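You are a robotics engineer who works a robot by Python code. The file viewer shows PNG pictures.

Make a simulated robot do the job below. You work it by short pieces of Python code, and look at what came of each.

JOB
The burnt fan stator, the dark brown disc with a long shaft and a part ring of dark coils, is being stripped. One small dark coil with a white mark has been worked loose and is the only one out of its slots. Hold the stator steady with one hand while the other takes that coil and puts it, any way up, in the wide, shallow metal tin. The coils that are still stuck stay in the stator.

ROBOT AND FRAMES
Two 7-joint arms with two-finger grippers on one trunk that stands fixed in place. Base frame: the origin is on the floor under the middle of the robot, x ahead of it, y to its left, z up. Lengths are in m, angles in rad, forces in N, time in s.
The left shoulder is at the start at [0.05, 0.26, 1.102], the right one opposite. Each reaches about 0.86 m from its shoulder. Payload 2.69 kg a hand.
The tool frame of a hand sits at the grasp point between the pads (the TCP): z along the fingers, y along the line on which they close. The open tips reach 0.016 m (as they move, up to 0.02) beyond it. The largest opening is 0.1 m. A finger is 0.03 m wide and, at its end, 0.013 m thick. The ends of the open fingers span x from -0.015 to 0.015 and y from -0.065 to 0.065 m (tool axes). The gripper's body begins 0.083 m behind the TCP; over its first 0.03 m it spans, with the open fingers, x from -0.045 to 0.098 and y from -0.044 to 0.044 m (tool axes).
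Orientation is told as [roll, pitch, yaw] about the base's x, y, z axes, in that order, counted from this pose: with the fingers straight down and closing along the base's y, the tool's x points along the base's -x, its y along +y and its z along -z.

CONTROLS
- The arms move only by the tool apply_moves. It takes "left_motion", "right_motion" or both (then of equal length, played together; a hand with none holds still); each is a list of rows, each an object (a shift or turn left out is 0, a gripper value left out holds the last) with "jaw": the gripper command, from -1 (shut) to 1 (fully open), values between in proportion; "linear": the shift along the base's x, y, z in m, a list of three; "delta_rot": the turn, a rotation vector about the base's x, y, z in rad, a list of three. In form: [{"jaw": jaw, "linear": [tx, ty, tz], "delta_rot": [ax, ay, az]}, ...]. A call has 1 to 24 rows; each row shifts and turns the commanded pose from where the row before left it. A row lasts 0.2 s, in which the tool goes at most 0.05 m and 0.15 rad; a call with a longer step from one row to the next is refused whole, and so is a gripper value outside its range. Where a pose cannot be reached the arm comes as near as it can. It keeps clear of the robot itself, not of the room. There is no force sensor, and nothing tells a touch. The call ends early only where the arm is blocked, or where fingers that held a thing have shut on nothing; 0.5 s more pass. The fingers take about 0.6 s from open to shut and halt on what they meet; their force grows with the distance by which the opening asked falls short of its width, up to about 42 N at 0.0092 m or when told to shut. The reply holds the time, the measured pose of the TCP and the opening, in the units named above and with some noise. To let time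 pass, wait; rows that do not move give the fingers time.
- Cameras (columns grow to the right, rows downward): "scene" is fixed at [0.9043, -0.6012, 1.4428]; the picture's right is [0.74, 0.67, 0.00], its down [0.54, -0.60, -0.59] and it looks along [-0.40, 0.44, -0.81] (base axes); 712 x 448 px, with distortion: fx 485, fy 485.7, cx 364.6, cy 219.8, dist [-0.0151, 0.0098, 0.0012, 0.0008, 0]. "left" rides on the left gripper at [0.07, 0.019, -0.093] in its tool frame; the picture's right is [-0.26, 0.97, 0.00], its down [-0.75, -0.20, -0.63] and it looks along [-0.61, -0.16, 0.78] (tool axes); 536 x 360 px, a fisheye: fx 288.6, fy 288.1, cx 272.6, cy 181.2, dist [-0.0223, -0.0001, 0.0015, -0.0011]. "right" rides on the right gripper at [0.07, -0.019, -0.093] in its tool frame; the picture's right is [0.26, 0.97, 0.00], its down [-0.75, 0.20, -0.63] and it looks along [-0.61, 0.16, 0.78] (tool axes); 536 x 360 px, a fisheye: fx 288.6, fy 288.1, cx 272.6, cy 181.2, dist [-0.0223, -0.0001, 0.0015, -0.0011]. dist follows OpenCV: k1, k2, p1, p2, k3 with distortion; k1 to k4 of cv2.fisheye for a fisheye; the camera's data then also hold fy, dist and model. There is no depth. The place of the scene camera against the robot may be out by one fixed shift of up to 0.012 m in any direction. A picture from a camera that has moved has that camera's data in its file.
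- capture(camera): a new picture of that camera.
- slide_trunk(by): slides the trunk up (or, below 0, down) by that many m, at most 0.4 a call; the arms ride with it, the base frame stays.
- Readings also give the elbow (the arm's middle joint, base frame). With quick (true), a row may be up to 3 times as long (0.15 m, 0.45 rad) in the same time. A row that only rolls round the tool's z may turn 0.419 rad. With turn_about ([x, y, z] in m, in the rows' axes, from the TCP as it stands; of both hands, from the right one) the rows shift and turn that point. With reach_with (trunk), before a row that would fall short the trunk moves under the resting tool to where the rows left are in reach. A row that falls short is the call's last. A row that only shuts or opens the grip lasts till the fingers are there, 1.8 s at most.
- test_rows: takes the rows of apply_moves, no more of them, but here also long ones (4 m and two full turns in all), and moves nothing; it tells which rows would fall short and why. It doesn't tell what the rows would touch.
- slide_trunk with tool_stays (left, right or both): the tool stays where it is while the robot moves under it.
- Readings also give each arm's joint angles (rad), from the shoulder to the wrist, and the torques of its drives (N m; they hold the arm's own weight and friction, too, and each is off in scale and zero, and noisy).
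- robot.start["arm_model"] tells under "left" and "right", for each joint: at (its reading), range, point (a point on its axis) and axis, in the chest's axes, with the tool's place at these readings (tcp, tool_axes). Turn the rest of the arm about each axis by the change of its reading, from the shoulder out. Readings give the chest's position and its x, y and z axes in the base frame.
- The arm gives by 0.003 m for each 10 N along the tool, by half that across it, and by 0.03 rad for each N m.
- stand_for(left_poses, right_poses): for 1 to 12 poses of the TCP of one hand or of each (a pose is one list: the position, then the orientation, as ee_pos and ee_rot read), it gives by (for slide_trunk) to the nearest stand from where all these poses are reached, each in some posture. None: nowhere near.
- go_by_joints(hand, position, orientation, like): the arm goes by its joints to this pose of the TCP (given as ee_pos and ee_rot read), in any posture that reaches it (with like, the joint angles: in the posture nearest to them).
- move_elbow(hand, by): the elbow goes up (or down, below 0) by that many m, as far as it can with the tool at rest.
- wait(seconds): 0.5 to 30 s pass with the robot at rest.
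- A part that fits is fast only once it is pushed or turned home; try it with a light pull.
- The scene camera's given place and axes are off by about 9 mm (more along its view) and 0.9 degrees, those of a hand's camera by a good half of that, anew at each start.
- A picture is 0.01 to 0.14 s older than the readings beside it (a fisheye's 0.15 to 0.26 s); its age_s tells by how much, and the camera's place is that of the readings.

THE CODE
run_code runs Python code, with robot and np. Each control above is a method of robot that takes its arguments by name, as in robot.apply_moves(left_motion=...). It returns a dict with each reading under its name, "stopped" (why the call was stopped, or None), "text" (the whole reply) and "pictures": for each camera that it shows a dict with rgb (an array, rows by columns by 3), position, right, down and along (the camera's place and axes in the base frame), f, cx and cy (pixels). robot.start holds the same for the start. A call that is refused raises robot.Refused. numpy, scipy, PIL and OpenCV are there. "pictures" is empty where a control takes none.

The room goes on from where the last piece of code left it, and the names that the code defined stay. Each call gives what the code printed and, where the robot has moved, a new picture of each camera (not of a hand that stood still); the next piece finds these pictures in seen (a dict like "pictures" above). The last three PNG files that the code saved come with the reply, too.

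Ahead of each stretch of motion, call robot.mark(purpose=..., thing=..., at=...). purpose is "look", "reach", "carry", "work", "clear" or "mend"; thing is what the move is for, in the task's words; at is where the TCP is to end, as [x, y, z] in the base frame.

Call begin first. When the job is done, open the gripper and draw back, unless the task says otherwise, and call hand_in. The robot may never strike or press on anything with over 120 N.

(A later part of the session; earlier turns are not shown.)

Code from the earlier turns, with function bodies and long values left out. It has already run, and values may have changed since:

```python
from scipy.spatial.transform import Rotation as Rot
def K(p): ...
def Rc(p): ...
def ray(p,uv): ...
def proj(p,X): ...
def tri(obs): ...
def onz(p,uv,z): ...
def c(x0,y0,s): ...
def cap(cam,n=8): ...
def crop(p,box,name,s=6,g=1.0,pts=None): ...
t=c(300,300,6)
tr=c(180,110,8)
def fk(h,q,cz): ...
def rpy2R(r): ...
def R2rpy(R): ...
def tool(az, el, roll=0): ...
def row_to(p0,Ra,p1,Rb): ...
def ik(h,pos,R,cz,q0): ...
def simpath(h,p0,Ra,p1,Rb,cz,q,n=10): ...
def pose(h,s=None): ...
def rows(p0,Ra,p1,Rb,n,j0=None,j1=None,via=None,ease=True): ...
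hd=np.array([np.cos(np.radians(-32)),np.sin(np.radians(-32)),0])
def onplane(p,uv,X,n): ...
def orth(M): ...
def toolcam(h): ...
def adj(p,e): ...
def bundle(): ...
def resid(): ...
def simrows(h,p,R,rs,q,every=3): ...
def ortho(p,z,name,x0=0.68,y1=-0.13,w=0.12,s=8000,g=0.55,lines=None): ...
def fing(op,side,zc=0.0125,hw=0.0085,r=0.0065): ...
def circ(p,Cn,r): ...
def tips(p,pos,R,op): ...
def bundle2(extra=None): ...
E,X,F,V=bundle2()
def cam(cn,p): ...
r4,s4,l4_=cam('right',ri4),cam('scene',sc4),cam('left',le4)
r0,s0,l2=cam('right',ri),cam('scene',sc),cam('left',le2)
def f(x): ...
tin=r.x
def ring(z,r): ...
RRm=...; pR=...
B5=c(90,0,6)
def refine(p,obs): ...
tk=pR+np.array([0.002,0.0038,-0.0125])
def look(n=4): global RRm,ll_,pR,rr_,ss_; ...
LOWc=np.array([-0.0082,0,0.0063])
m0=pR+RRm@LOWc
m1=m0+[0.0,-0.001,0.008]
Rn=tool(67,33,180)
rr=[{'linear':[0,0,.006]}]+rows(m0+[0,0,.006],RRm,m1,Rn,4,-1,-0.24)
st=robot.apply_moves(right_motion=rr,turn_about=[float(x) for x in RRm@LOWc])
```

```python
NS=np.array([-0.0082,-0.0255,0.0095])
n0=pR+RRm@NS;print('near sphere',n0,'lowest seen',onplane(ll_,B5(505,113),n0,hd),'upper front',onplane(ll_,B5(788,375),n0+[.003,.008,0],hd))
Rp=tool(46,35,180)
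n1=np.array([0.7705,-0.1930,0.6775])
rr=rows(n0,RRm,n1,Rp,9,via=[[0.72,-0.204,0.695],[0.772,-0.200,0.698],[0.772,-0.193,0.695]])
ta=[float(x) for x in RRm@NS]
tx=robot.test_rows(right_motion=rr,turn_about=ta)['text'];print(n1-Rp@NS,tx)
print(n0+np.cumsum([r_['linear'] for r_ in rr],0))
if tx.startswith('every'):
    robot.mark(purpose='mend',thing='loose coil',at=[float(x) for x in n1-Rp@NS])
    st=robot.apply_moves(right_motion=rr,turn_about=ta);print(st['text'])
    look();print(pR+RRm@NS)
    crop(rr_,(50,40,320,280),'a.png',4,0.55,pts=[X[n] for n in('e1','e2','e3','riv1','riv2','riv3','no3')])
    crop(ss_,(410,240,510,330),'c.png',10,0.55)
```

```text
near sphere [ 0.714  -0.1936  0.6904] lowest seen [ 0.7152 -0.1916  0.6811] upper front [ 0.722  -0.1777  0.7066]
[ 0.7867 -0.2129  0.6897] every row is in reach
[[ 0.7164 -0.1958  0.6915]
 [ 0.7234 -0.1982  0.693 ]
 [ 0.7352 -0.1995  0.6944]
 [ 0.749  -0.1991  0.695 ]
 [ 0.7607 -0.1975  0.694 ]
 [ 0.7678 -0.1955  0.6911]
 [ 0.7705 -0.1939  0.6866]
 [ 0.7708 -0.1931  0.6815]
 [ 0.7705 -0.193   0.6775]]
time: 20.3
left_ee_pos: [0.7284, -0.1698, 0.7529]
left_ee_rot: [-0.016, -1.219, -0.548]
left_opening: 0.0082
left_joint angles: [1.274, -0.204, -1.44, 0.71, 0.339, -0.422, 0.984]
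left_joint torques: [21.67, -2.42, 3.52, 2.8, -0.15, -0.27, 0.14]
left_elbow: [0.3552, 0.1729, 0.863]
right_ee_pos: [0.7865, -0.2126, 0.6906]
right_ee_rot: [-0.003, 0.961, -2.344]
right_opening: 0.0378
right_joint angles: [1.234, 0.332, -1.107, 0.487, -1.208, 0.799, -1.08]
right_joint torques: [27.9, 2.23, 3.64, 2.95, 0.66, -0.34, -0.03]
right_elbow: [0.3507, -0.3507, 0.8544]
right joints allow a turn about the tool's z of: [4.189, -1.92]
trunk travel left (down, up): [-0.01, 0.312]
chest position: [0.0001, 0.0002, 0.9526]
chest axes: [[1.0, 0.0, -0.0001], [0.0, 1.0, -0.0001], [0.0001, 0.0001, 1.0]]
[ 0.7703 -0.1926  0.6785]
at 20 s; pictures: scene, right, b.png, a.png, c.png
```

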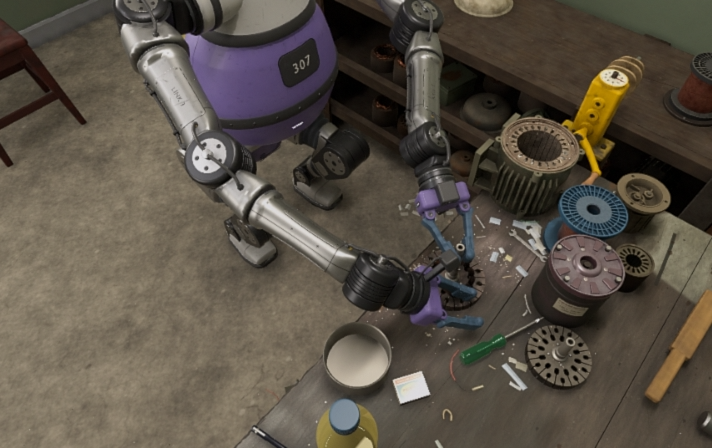

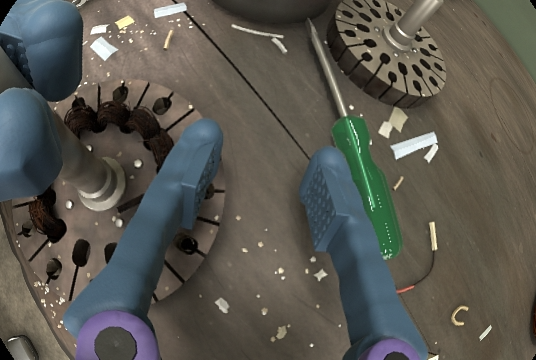

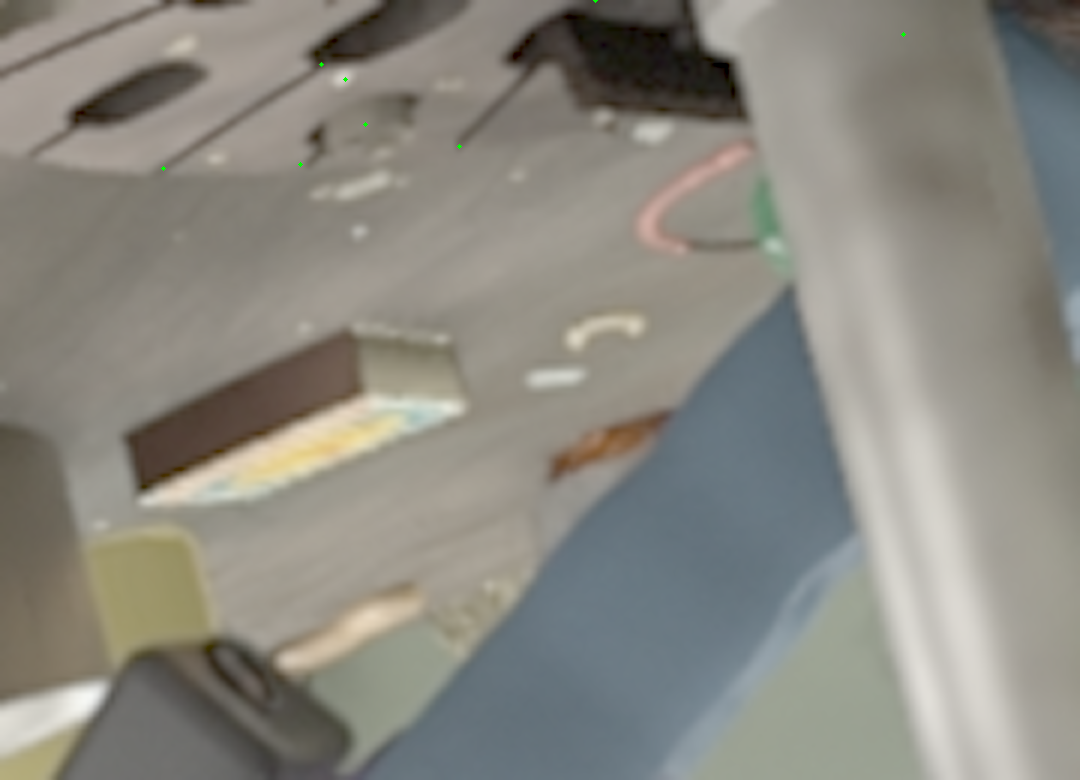

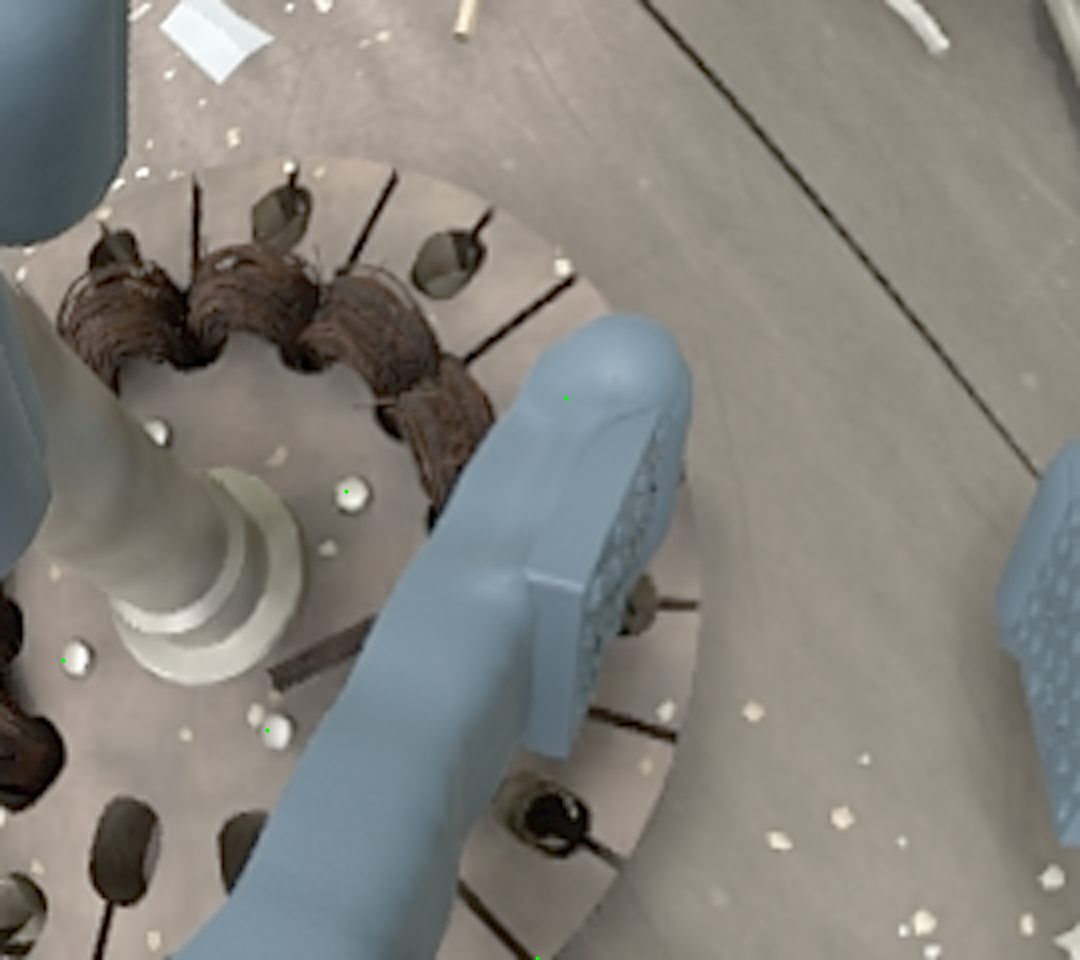

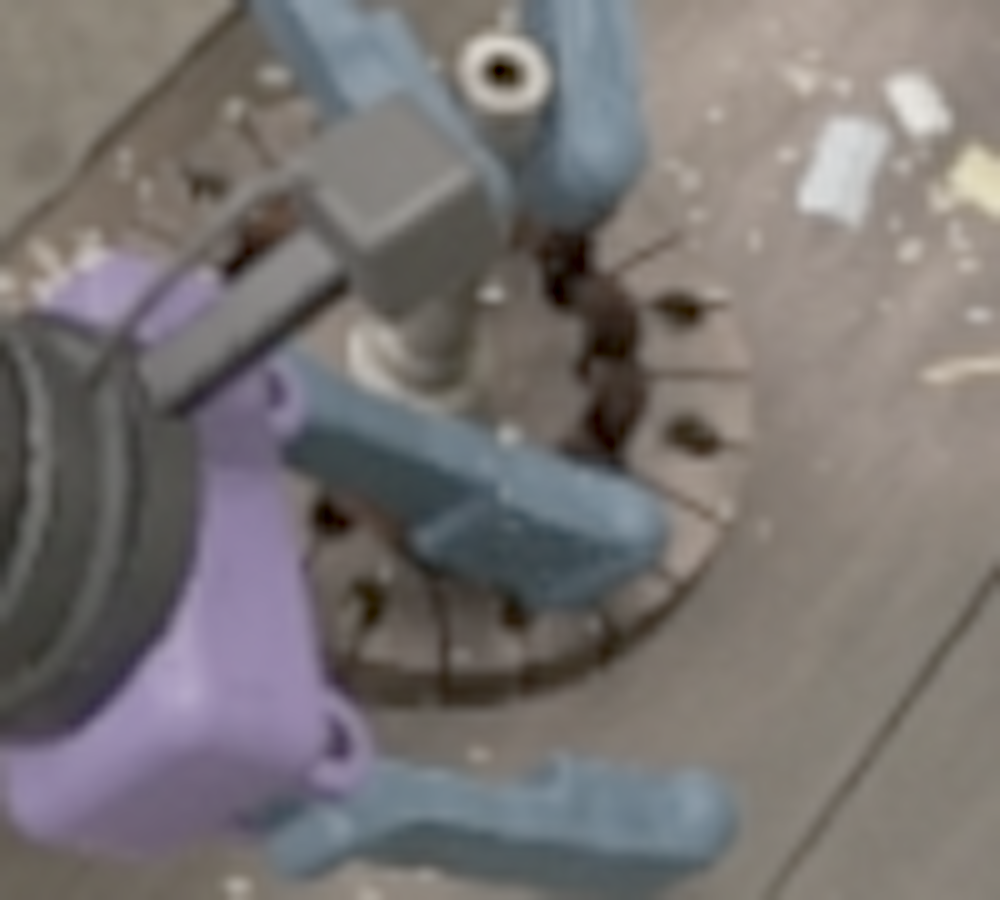

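```python
tk=pR+[-0.018,-0.0065,0]
robot.mark(purpose='mend',thing='loose coil',at=[float(x) for x in tk])
st=robot.apply_moves(right_motion=rows(pR,RRm,tk,RRm,6,via=[pR+[-.008,-.001,0]]));print(tk,st['text'])
look();print(pR+RRm@NS)
crop(rr_,(50,40,320,280),'a.png',4,0.55,pts=[X[n] for n in('e1','e2','e3','riv1','riv2','riv3','no3')])
ortho(rr_,0.678,'c.png',x0=0.69,y1=-0.15,w=0.08,s=12000,g=0.45)
```

```text
[ 0.7685 -0.2191  0.6906] time: 21.8
left_ee_pos: [0.7265, -0.169, 0.7536]
left_ee_rot: [-0.018, -1.22, -0.545]
left_opening: 0.008
left_joint angles: [1.274, -0.202, -1.44, 0.717, 0.337, -0.426, 0.986]
left_joint torques: [23.15, -0.7, 3.61, 1.5, -0.34, -0.22, 0.11]
left_elbow: [0.3562, 0.1749, 0.8607]
right_ee_pos: [0.7695, -0.2195, 0.6899]
right_ee_rot: [-0.009, 0.966, -2.349]
right_opening: 0.0378
right_joint angles: [1.19, 0.443, -1.138, 0.698, -1.239, 0.75, -0.965]
right_joint torques: [24.08, 3.4, 3.25, 2.58, -0.09, -0.17, -0.07]
right_elbow: [0.3363, -0.3814, 0.8477]
right joints allow a turn about the tool's z of: [4.189, -1.92]
trunk travel left (down, up): [-0.01, 0.312]
chest position: [-0.0001, 0.0002, 0.9526]
chest axes: [[1.0, 0.0, 0.0002], [0.0, 1.0, 0.0], [-0.0002, 0.0, 1.0]]
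[ 0.7534 -0.1994  0.6779]
at 22 s; pictures: scene, right, b.png, a.png, c.png
```

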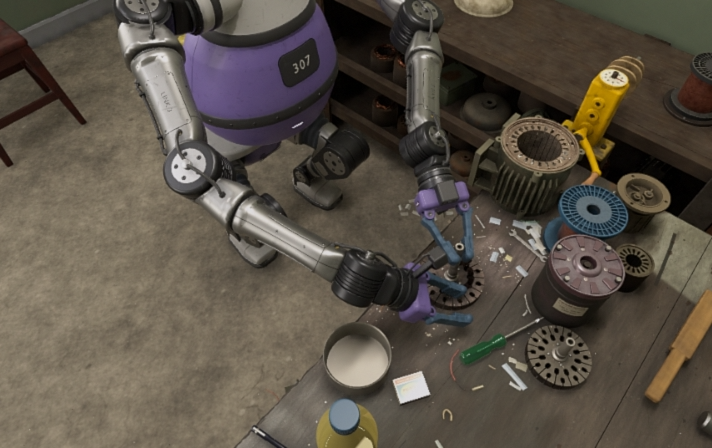

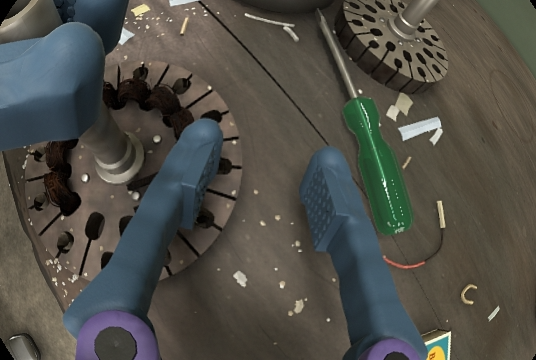

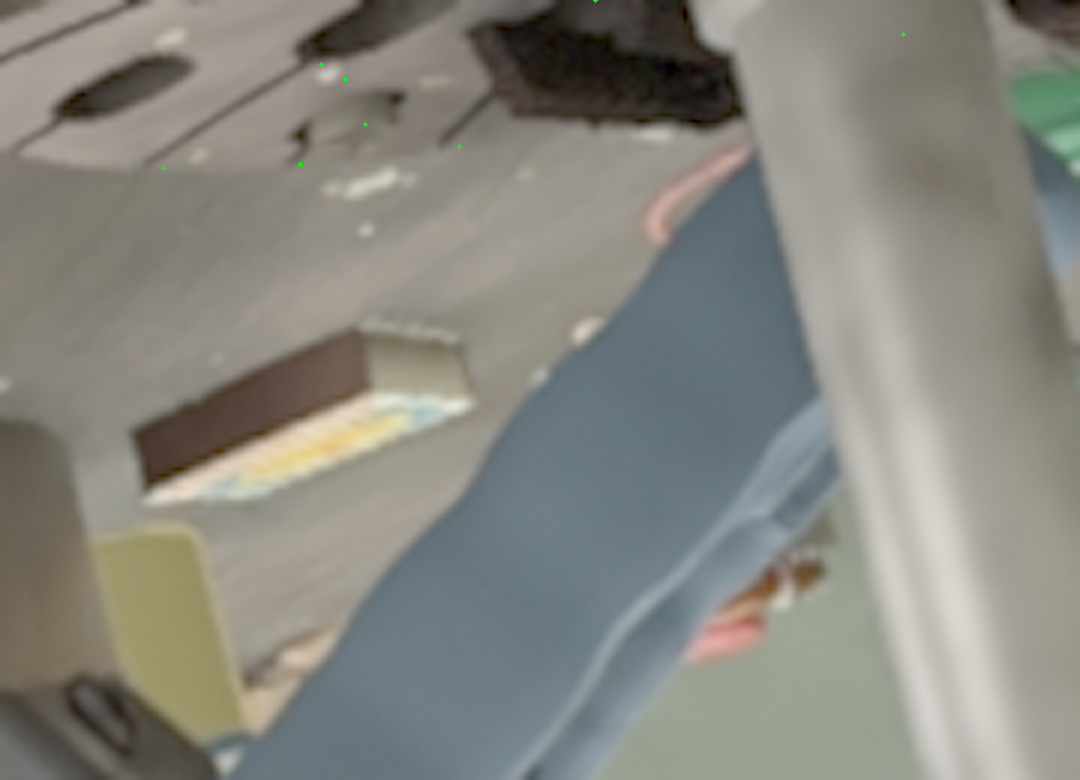

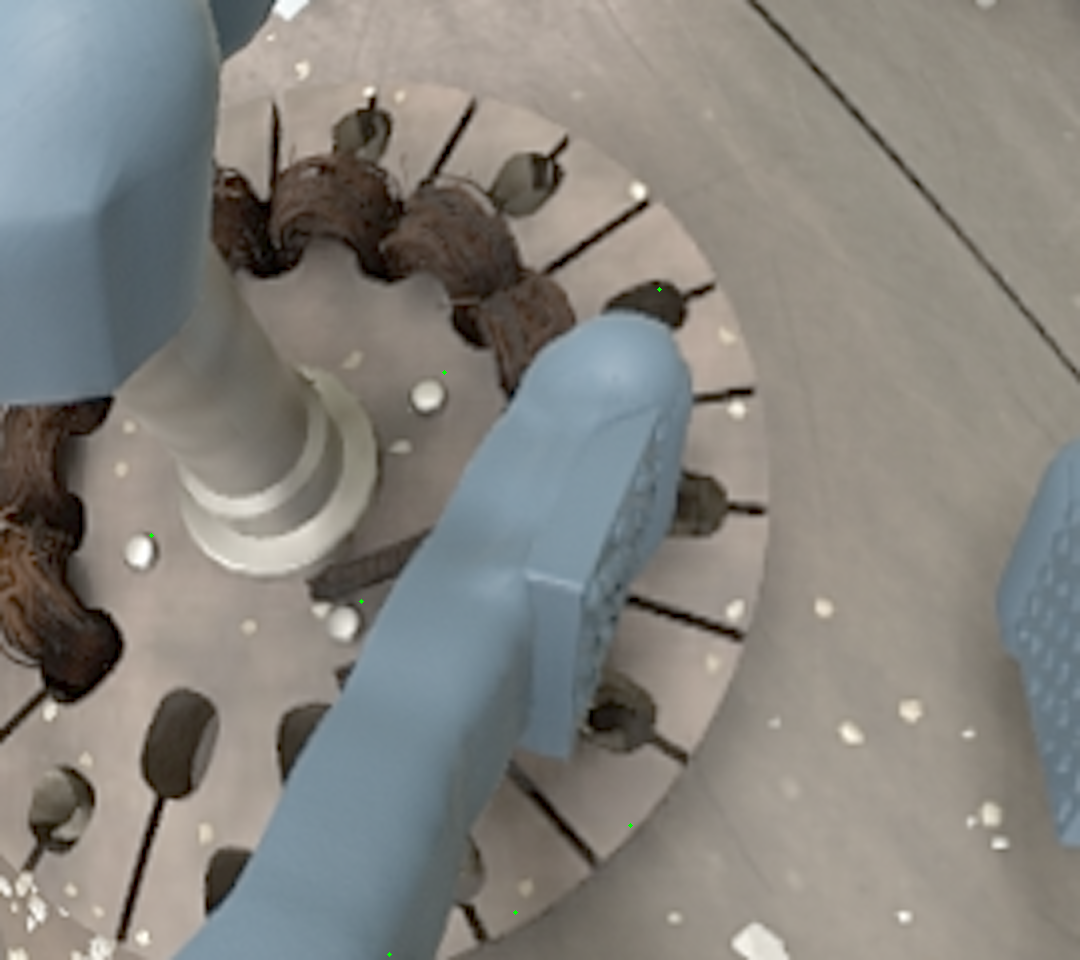

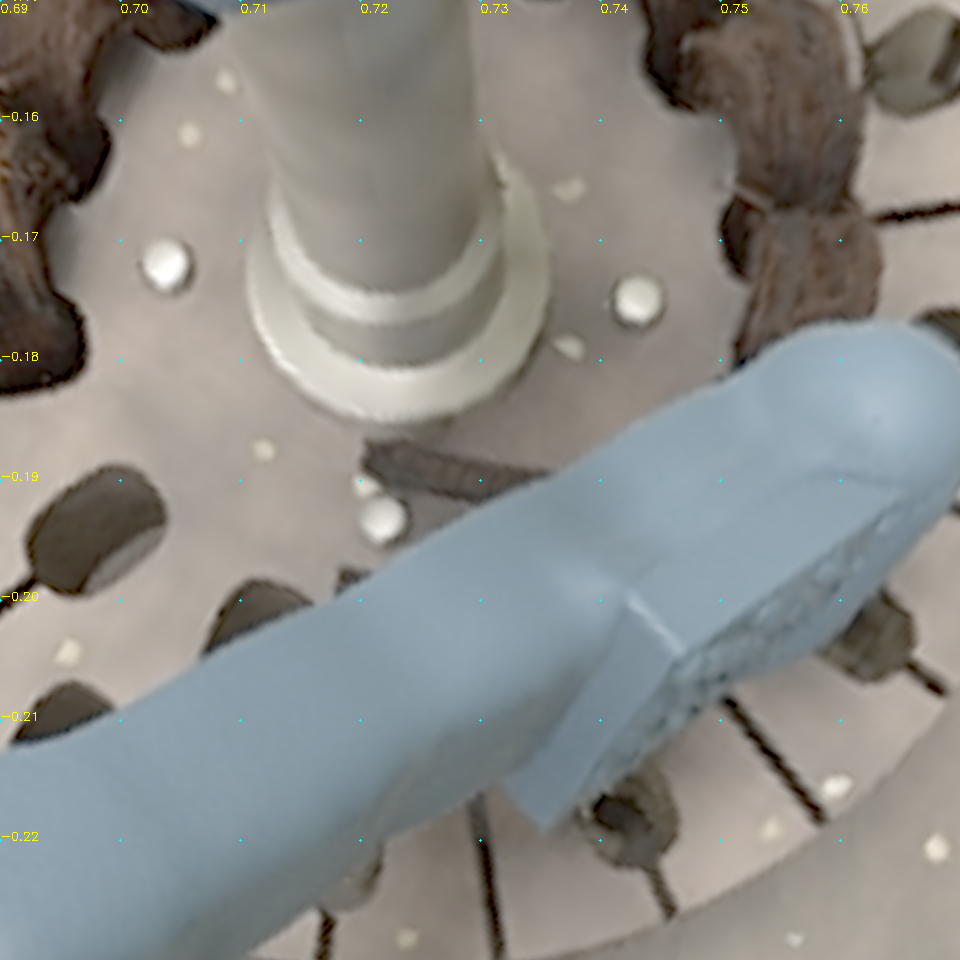

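```python
MID=np.array([-0.0082,0,0.0095])
Rg=tool(72,32,180)
m0=pR+RRm@MID
m1=np.array([0.7315,-0.2005,0.690])
rr=rows(m0,RRm,m1,Rg,9,via=[m0+[0.006,-0.002,0.02],[0.755,-0.214,0.700],[0.732,-0.208,0.697]])
ta=[float(x) for x in RRm@MID]
p_,R_=m0.copy(),RRm.copy()
for r_ in rr:
    p_=p_+r_['linear'];R_=Rot.from_rotvec(r_['delta_rot']).as_matrix()@R_
    n_=p_+R_@np.array([0,-.0255,0]);u_=n_+R_[:,0]*.0165;print(n_,np.linalg.norm(u_[:2]-[.7238,-.171]).round(4))
tx=robot.test_rows(right_motion=rr+[{'linear':[0.001,0.003,-.014]}],turn_about=ta)['text'];print(m1-Rg@MID,tx)
if tx.startswith('every'):
    robot.mark(purpose='reach',thing='loose coil',at=[float(x) for x in m1-Rg@MID+[0,0.002,-.013]])
    st=robot.apply_moves(right_motion=rr,turn_about=ta);print(st['text'])
    look();print(pR+RRm@MID)
    ortho(rr_,0.678,'c.png',x0=0.69,y1=-0.15,w=0.08,s=12000,g=0.45)
```

```text
[ 0.7537 -0.2003  0.6824] 0.0427
[ 0.752  -0.2011  0.6882] 0.0413
[ 0.7467 -0.2013  0.6931] 0.0365
[ 0.7378 -0.2006  0.6961] 0.0291
[ 0.7274 -0.1992  0.6969] 0.0219
[ 0.7179 -0.1974  0.6959] 0.0185
[ 0.7113 -0.1954  0.6939] 0.0187
[ 0.7081 -0.1937  0.6916] 0.0193
[ 0.7072 -0.1926  0.69  ] 0.0192
[ 0.7304 -0.204   0.702 ] every row is in reach
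time: 24.0
left_ee_pos: [0.7265, -0.169, 0.7535]
left_ee_rot: [-0.018, -1.22, -0.545]
left_opening: 0.008
left_joint angles: [1.274, -0.202, -1.44, 0.717, 0.337, -0.428, 0.986]
left_joint torques: [23.38, -0.32, 3.31, 1.45, -0.3, -0.32, 0.08]
left_elbow: [0.3562, 0.1749, 0.8607]
right_ee_pos: [0.7294, -0.2037, 0.7014]
right_ee_rot: [0.009, 1.003, -1.879]
right_opening: 0.0378
right_joint angles: [1.278, 0.281, -1.016, 0.271, -1.072, 1.265, -1.562]
right_joint torques: [28.53, 2.06, 2.59, 4.05, 1.42, -0.04, -0.02]
right_elbow: [0.3633, -0.3339, 0.8682]
right joints allow a turn about the tool's z of: [4.538, -1.396]
trunk travel left (down, up): [-0.01, 0.312]
chest position: [-0.0, 0.0, 0.9526]
chest axes: [[1.0, 0.0, 0.0], [0.0, 1.0, 0.0003], [0.0, -0.0003, 1.0]]
[ 0.7306 -0.2003  0.6894]
at 24 s; pictures: scene, right, a.png, b.png, c.png
```

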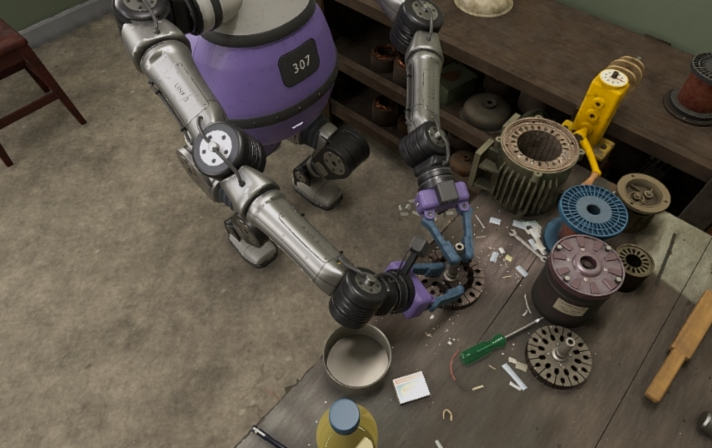

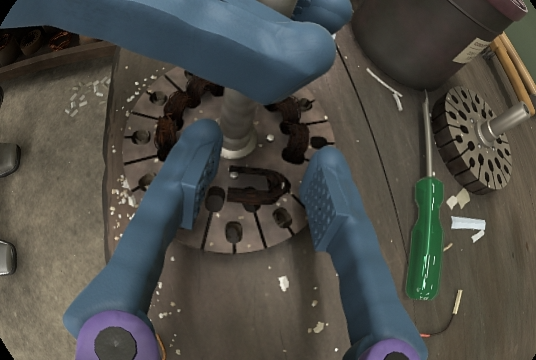

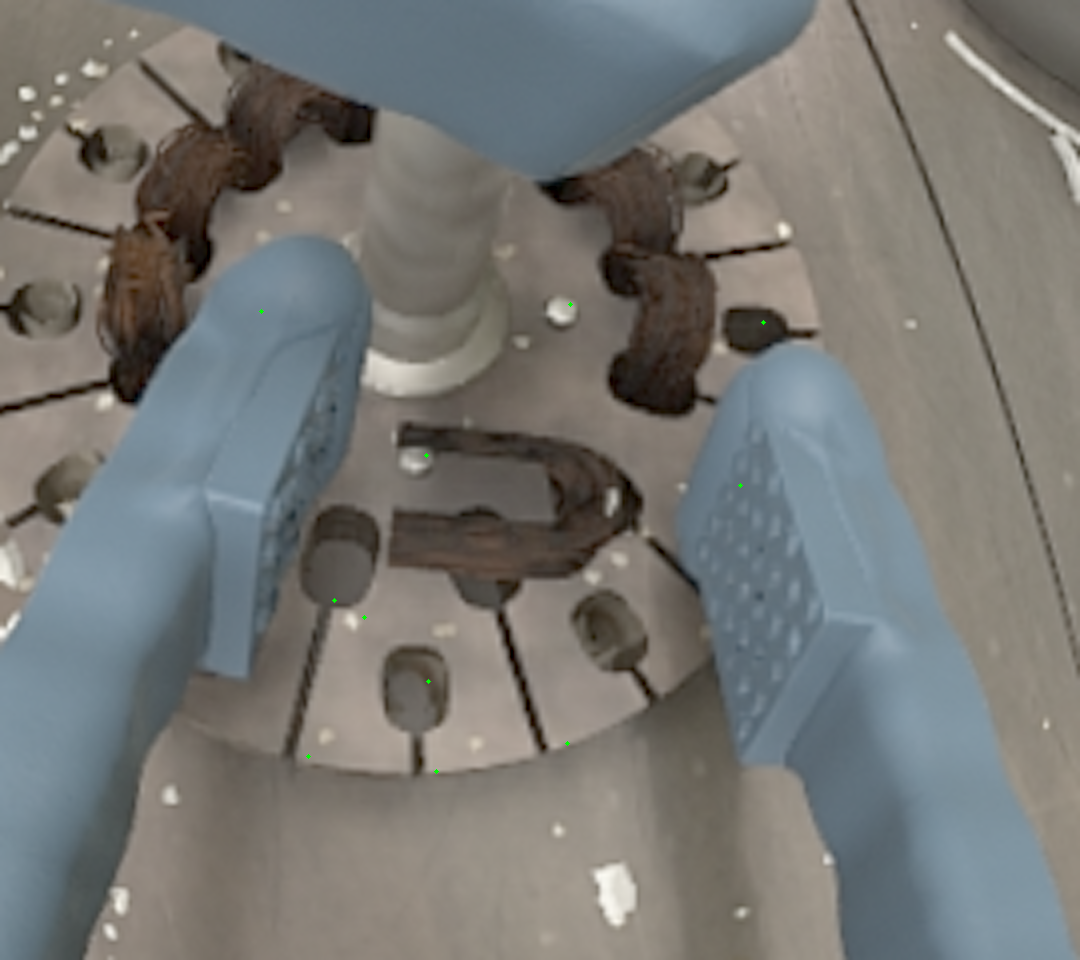

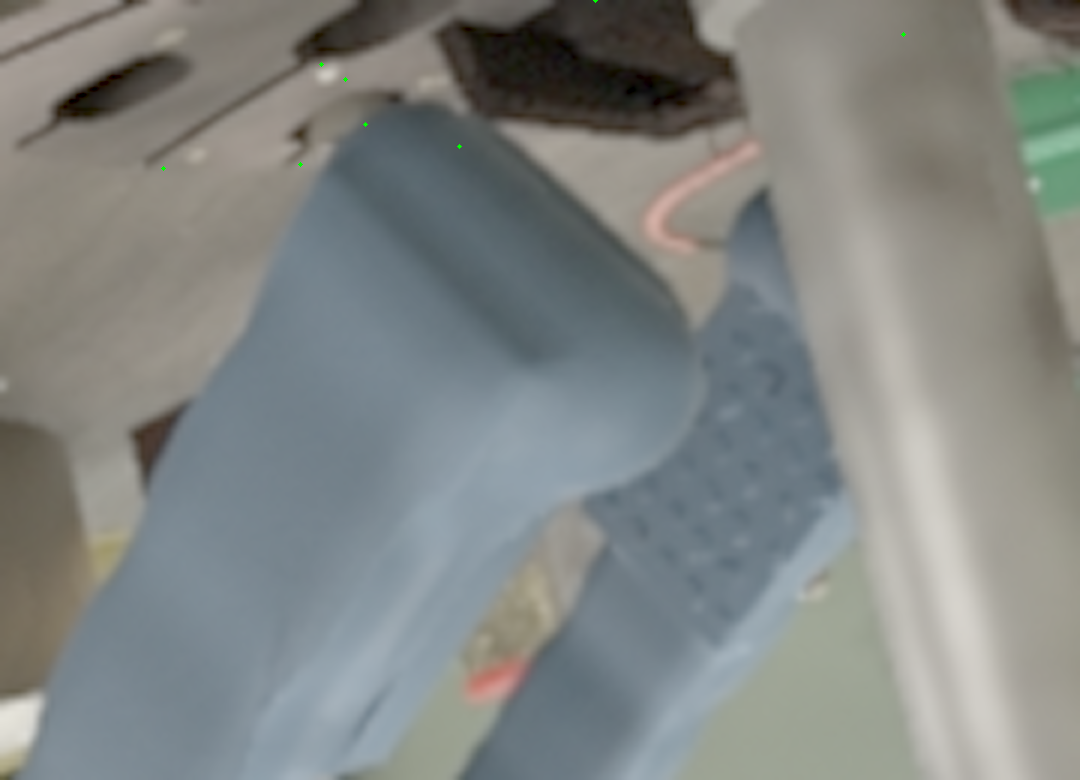

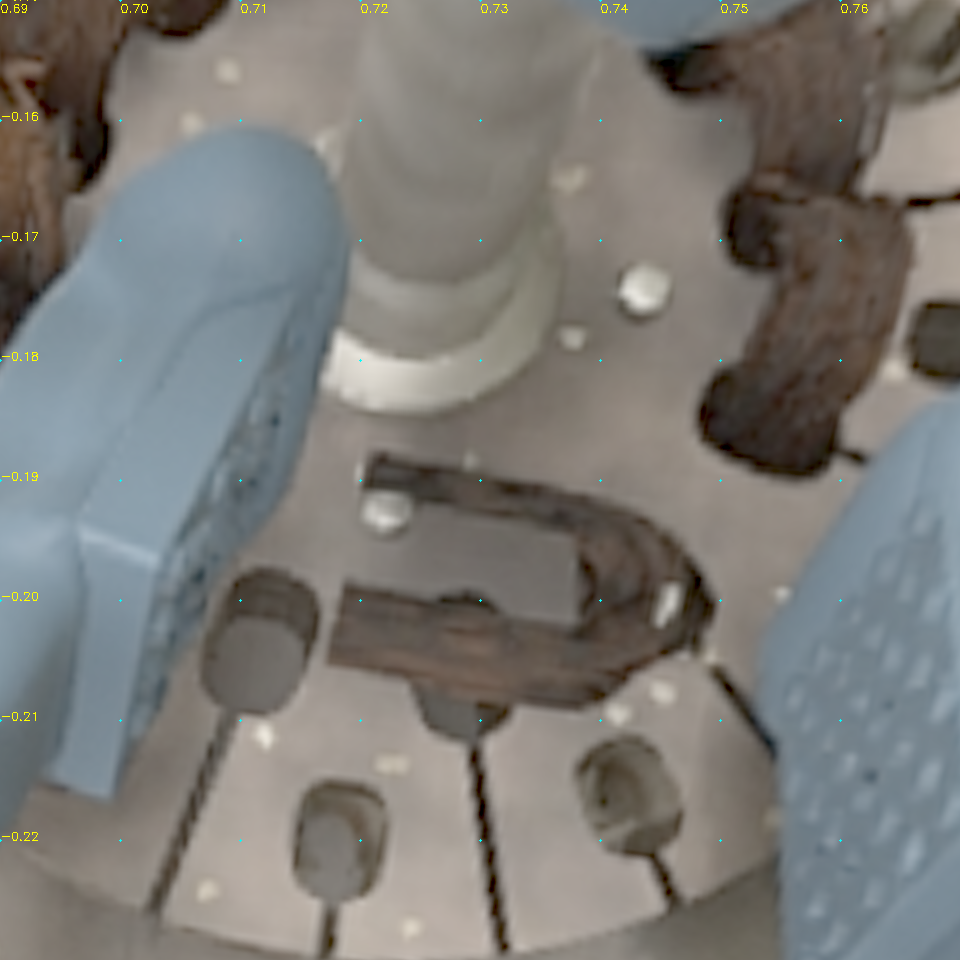

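```python
m0=pR+RRm@MID
m1=np.array([0.7327,-0.199,0.6768])
Rn=Rot.from_euler('z',-1,degrees=True).as_matrix()@RRm
rr=rows(m0,RRm,m1,Rn,4)
ta=[float(x) for x in RRm@MID]
tx=robot.test_rows(right_motion=rr,turn_about=ta)['text'];print(m1-Rn@MID,tx)
if tx.startswith('every'):
    robot.mark(purpose='reach',thing='loose coil',at=[float(x) for x in m1-Rn@MID])
    st=robot.apply_moves(right_motion=rr,turn_about=ta);print(st['text'])
    look();print(pR+RRm@MID)
    ortho(rr_,0.678,'c.png',x0=0.69,y1=-0.15,w=0.08,s=12000,g=0.45,lines=[[pR+RRm@(MID+[0,s*.0255,0]) for s in(-1,1)]])
```

```text
[ 0.7315 -0.2024  0.6888] every row is in reach
time: 25.3
left_ee_pos: [0.7266, -0.169, 0.7535]
left_ee_rot: [-0.018, -1.22, -0.543]
left_opening: 0.008
left_joint angles: [1.272, -0.202, -1.44, 0.717, 0.337, -0.428, 0.986]
left_joint torques: [22.96, -0.07, 3.85, 0.82, -0.3, -0.27, -0.01]
left_elbow: [0.3562, 0.1749, 0.8607]
right_ee_pos: [0.7306, -0.2028, 0.6895]
right_ee_rot: [0.009, 1.006, -1.898]
right_opening: 0.0378
right_joint angles: [1.29, 0.225, -1.007, 0.148, -1.065, 1.267, -1.623]
right_joint torques: [29.06, 1.76, 2.1, 4.22, 1.23, -0.07, 0.0]
right_elbow: [0.3675, -0.319, 0.871]
right joints allow a turn about the tool's z of: [4.538, -1.396]
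trunk travel left (down, up): [-0.01, 0.312]
chest position: [-0.0, 0.0, 0.9526]
chest axes: [[1.0, 0.0, 0.0], [0.0, 1.0, 0.0003], [0.0, -0.0003, 1.0]]
[ 0.7318 -0.1994  0.6775]
at 25 s; pictures: scene, right, a.png, b.png, c.png
```

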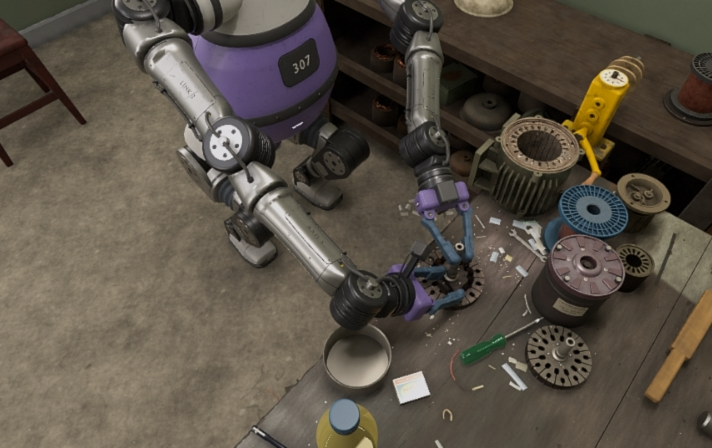

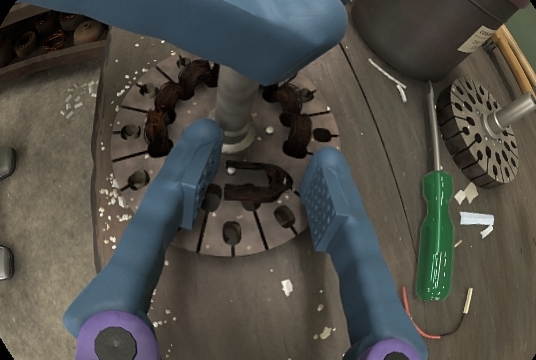

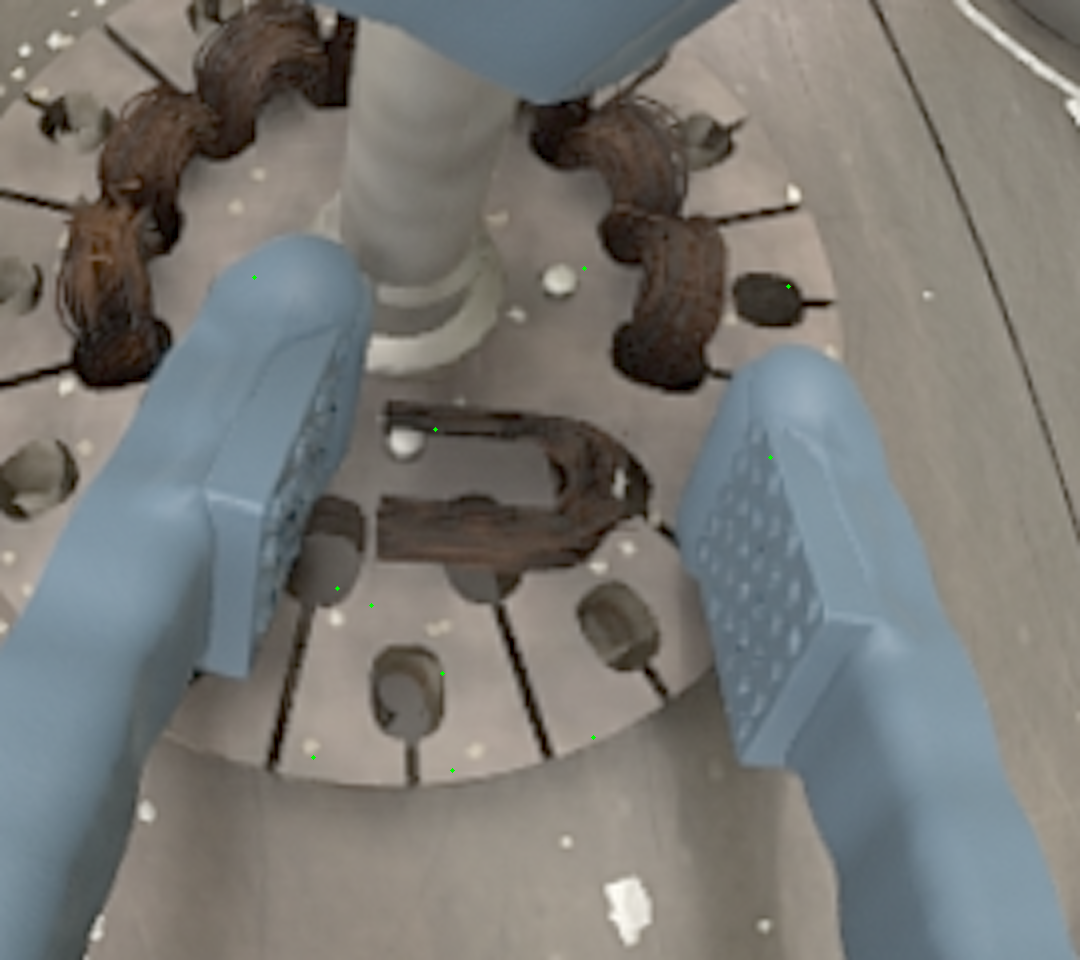

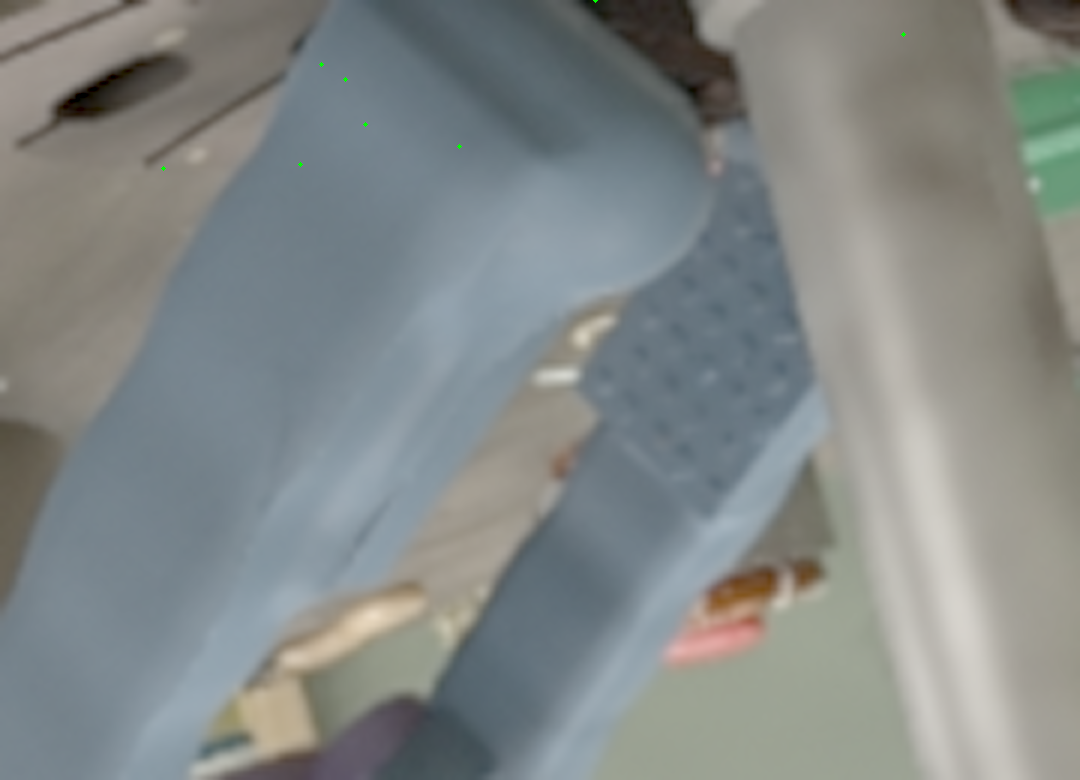

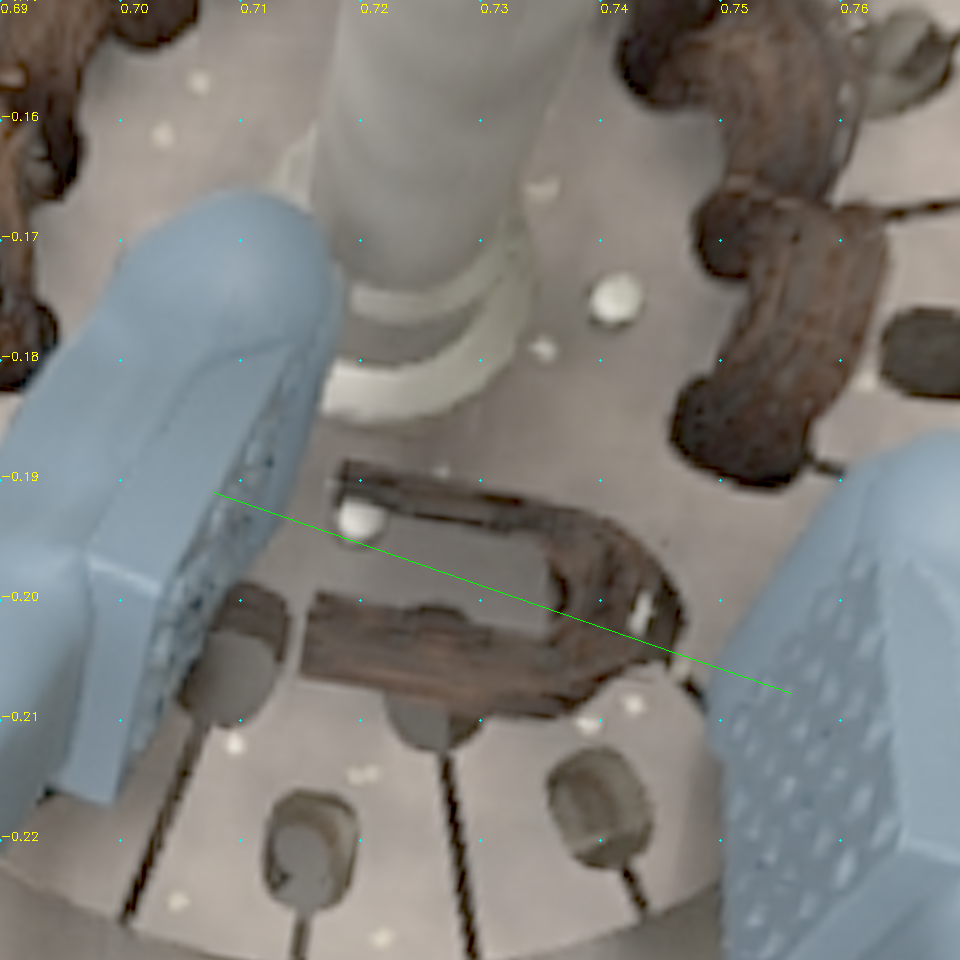

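```python
robot.mark(purpose='reach',thing='loose coil',at=[float(x) for x in pR])
st=robot.apply_moves(right_motion=[{'jaw':j} for j in(-0.33,-0.41,-0.48,-0.55)]);print(st['text'])
look()
```

```text
time: 26.9
left_ee_pos: [0.7266, -0.169, 0.7535]
left_ee_rot: [-0.018, -1.22, -0.543]
left_opening: 0.008
left_joint angles: [1.272, -0.202, -1.44, 0.717, 0.337, -0.428, 0.986]
left_joint torques: [22.79, -0.03, 3.63, 1.42, -0.36, -0.3, 0.05]
left_elbow: [0.3562, 0.1749, 0.8607]
right_ee_pos: [0.7305, -0.2029, 0.6891]
right_ee_rot: [0.008, 1.008, -1.897]
right_opening: 0.0283
right_joint angles: [1.29, 0.227, -1.007, 0.15, -1.065, 1.267, -1.625]
right_joint torques: [28.2, 2.03, 2.07, 4.31, 1.43, -0.1, -0.05]
right_elbow: [0.3651, -0.318, 0.8721]
right joints allow a turn about the tool's z of: [4.538, -1.396]
trunk travel left (down, up): [-0.01, 0.312]
chest position: [-0.0, 0.0, 0.9526]
chest axes: [[1.0, 0.0, 0.0], [0.0, 1.0, 0.0002], [0.0, -0.0002, 1.0]]
at 27 s; pictures: scene, right, a.png, b.png
```

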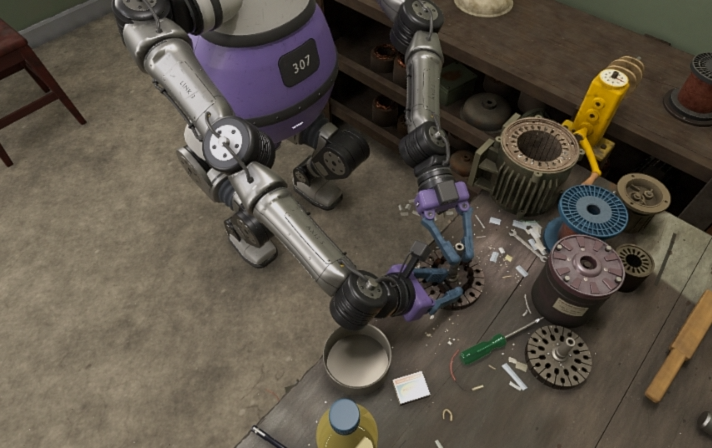

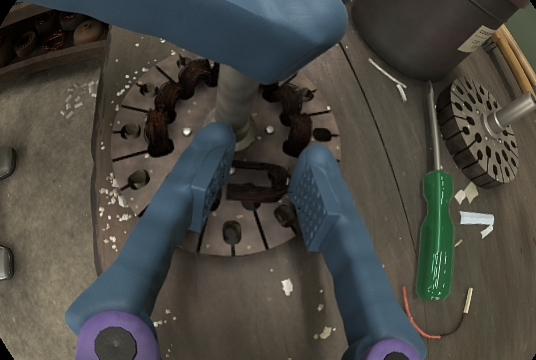

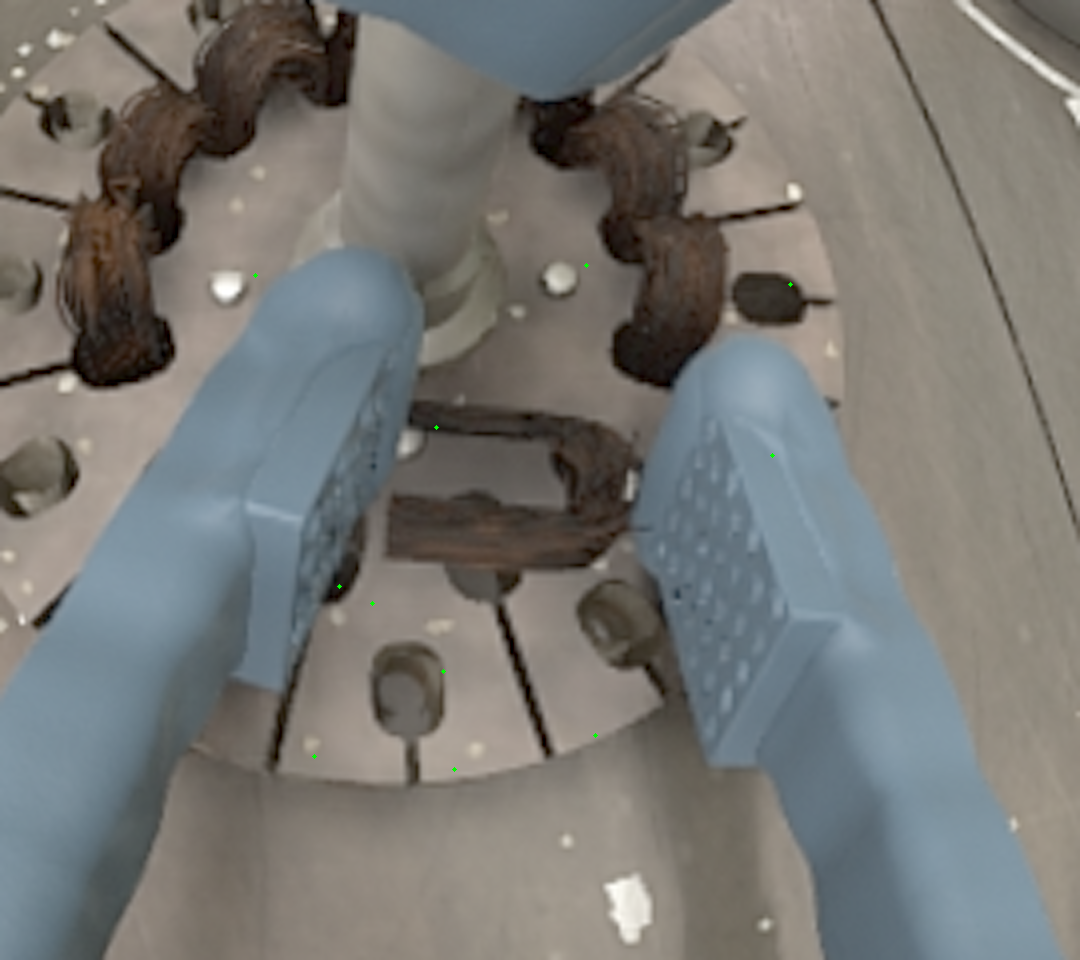

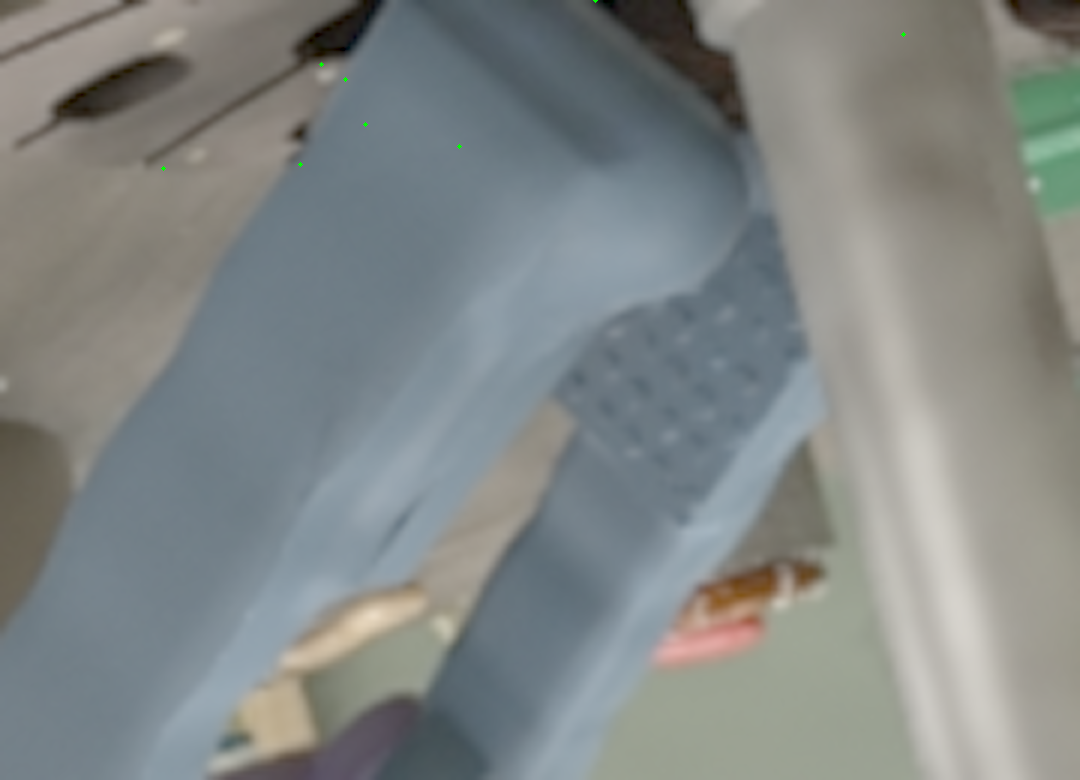

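```python
fl=[(s0,t(*u)) for u in((345,202),(200,285),(490,275))]+[(r0,tr(*u)) for u in((420,478),(230,385),(580,425))]
for z in(.650,.653,.656,.66):print(z,[round(float(np.linalg.norm(onz(p,uv,z)[:2]-tin[:2])),4) for p,uv in fl])
Rt=tool(45,60,180)
mt=np.array([tin[0]+0.009,tin[1]+0.009,0.667])
robot.mark(purpose='carry',thing='loose coil to the metal tin',at=[float(x) for x in mt-Rt@MID])
p1=pR+[-0.009,-0.028,0.028]
st=robot.apply_moves(right_motion=rows(pR,RRm,p1,RRm,6,via=[pR+[-0.002,-0.006,0.014]]));print(st['text'])
look()
```

```text
0.65 [0.0536, 0.0507, 0.0519, 0.0539, 0.0528, 0.0538]
0.653 [0.0523, 0.0499, 0.0511, 0.0516, 0.0512, 0.0524]
0.656 [0.051, 0.0491, 0.0503, 0.0494, 0.0496, 0.0512]
0.66 [0.0492, 0.048, 0.0493, 0.0464, 0.0475, 0.0496]
time: 28.5
left_ee_pos: [0.7266, -0.169, 0.7535]
left_ee_rot: [-0.018, -1.22, -0.543]
left_opening: 0.008
left_joint angles: [1.272, -0.202, -1.438, 0.717, 0.337, -0.428, 0.986]
left_joint torques: [22.85, -0.21, 3.58, 1.97, -0.37, -0.3, 0.08]
left_elbow: [0.3562, 0.1749, 0.8607]
right_ee_pos: [0.7226, -0.2313, 0.7168]
right_ee_rot: [0.008, 1.008, -1.897]
right_opening: 0.0283
right_joint angles: [1.248, 0.408, -1.016, 0.464, -1.073, 1.246, -1.47]
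right_joint torques: [27.23, 1.73, 3.66, 3.62, 1.43, -0.11, -0.04]
right_elbow: [0.3459, -0.3757, 0.8644]
right joints allow a turn about the tool's z of: [4.538, -1.396]
trunk travel left (down, up): [-0.01, 0.312]
chest position: [-0.0, 0.0, 0.9526]
chest axes: [[1.0, 0.0, 0.0001], [0.0, 1.0, 0.0003], [-0.0001, -0.0003, 1.0]]
at 29 s; pictures: scene, right, a.png, b.png
```

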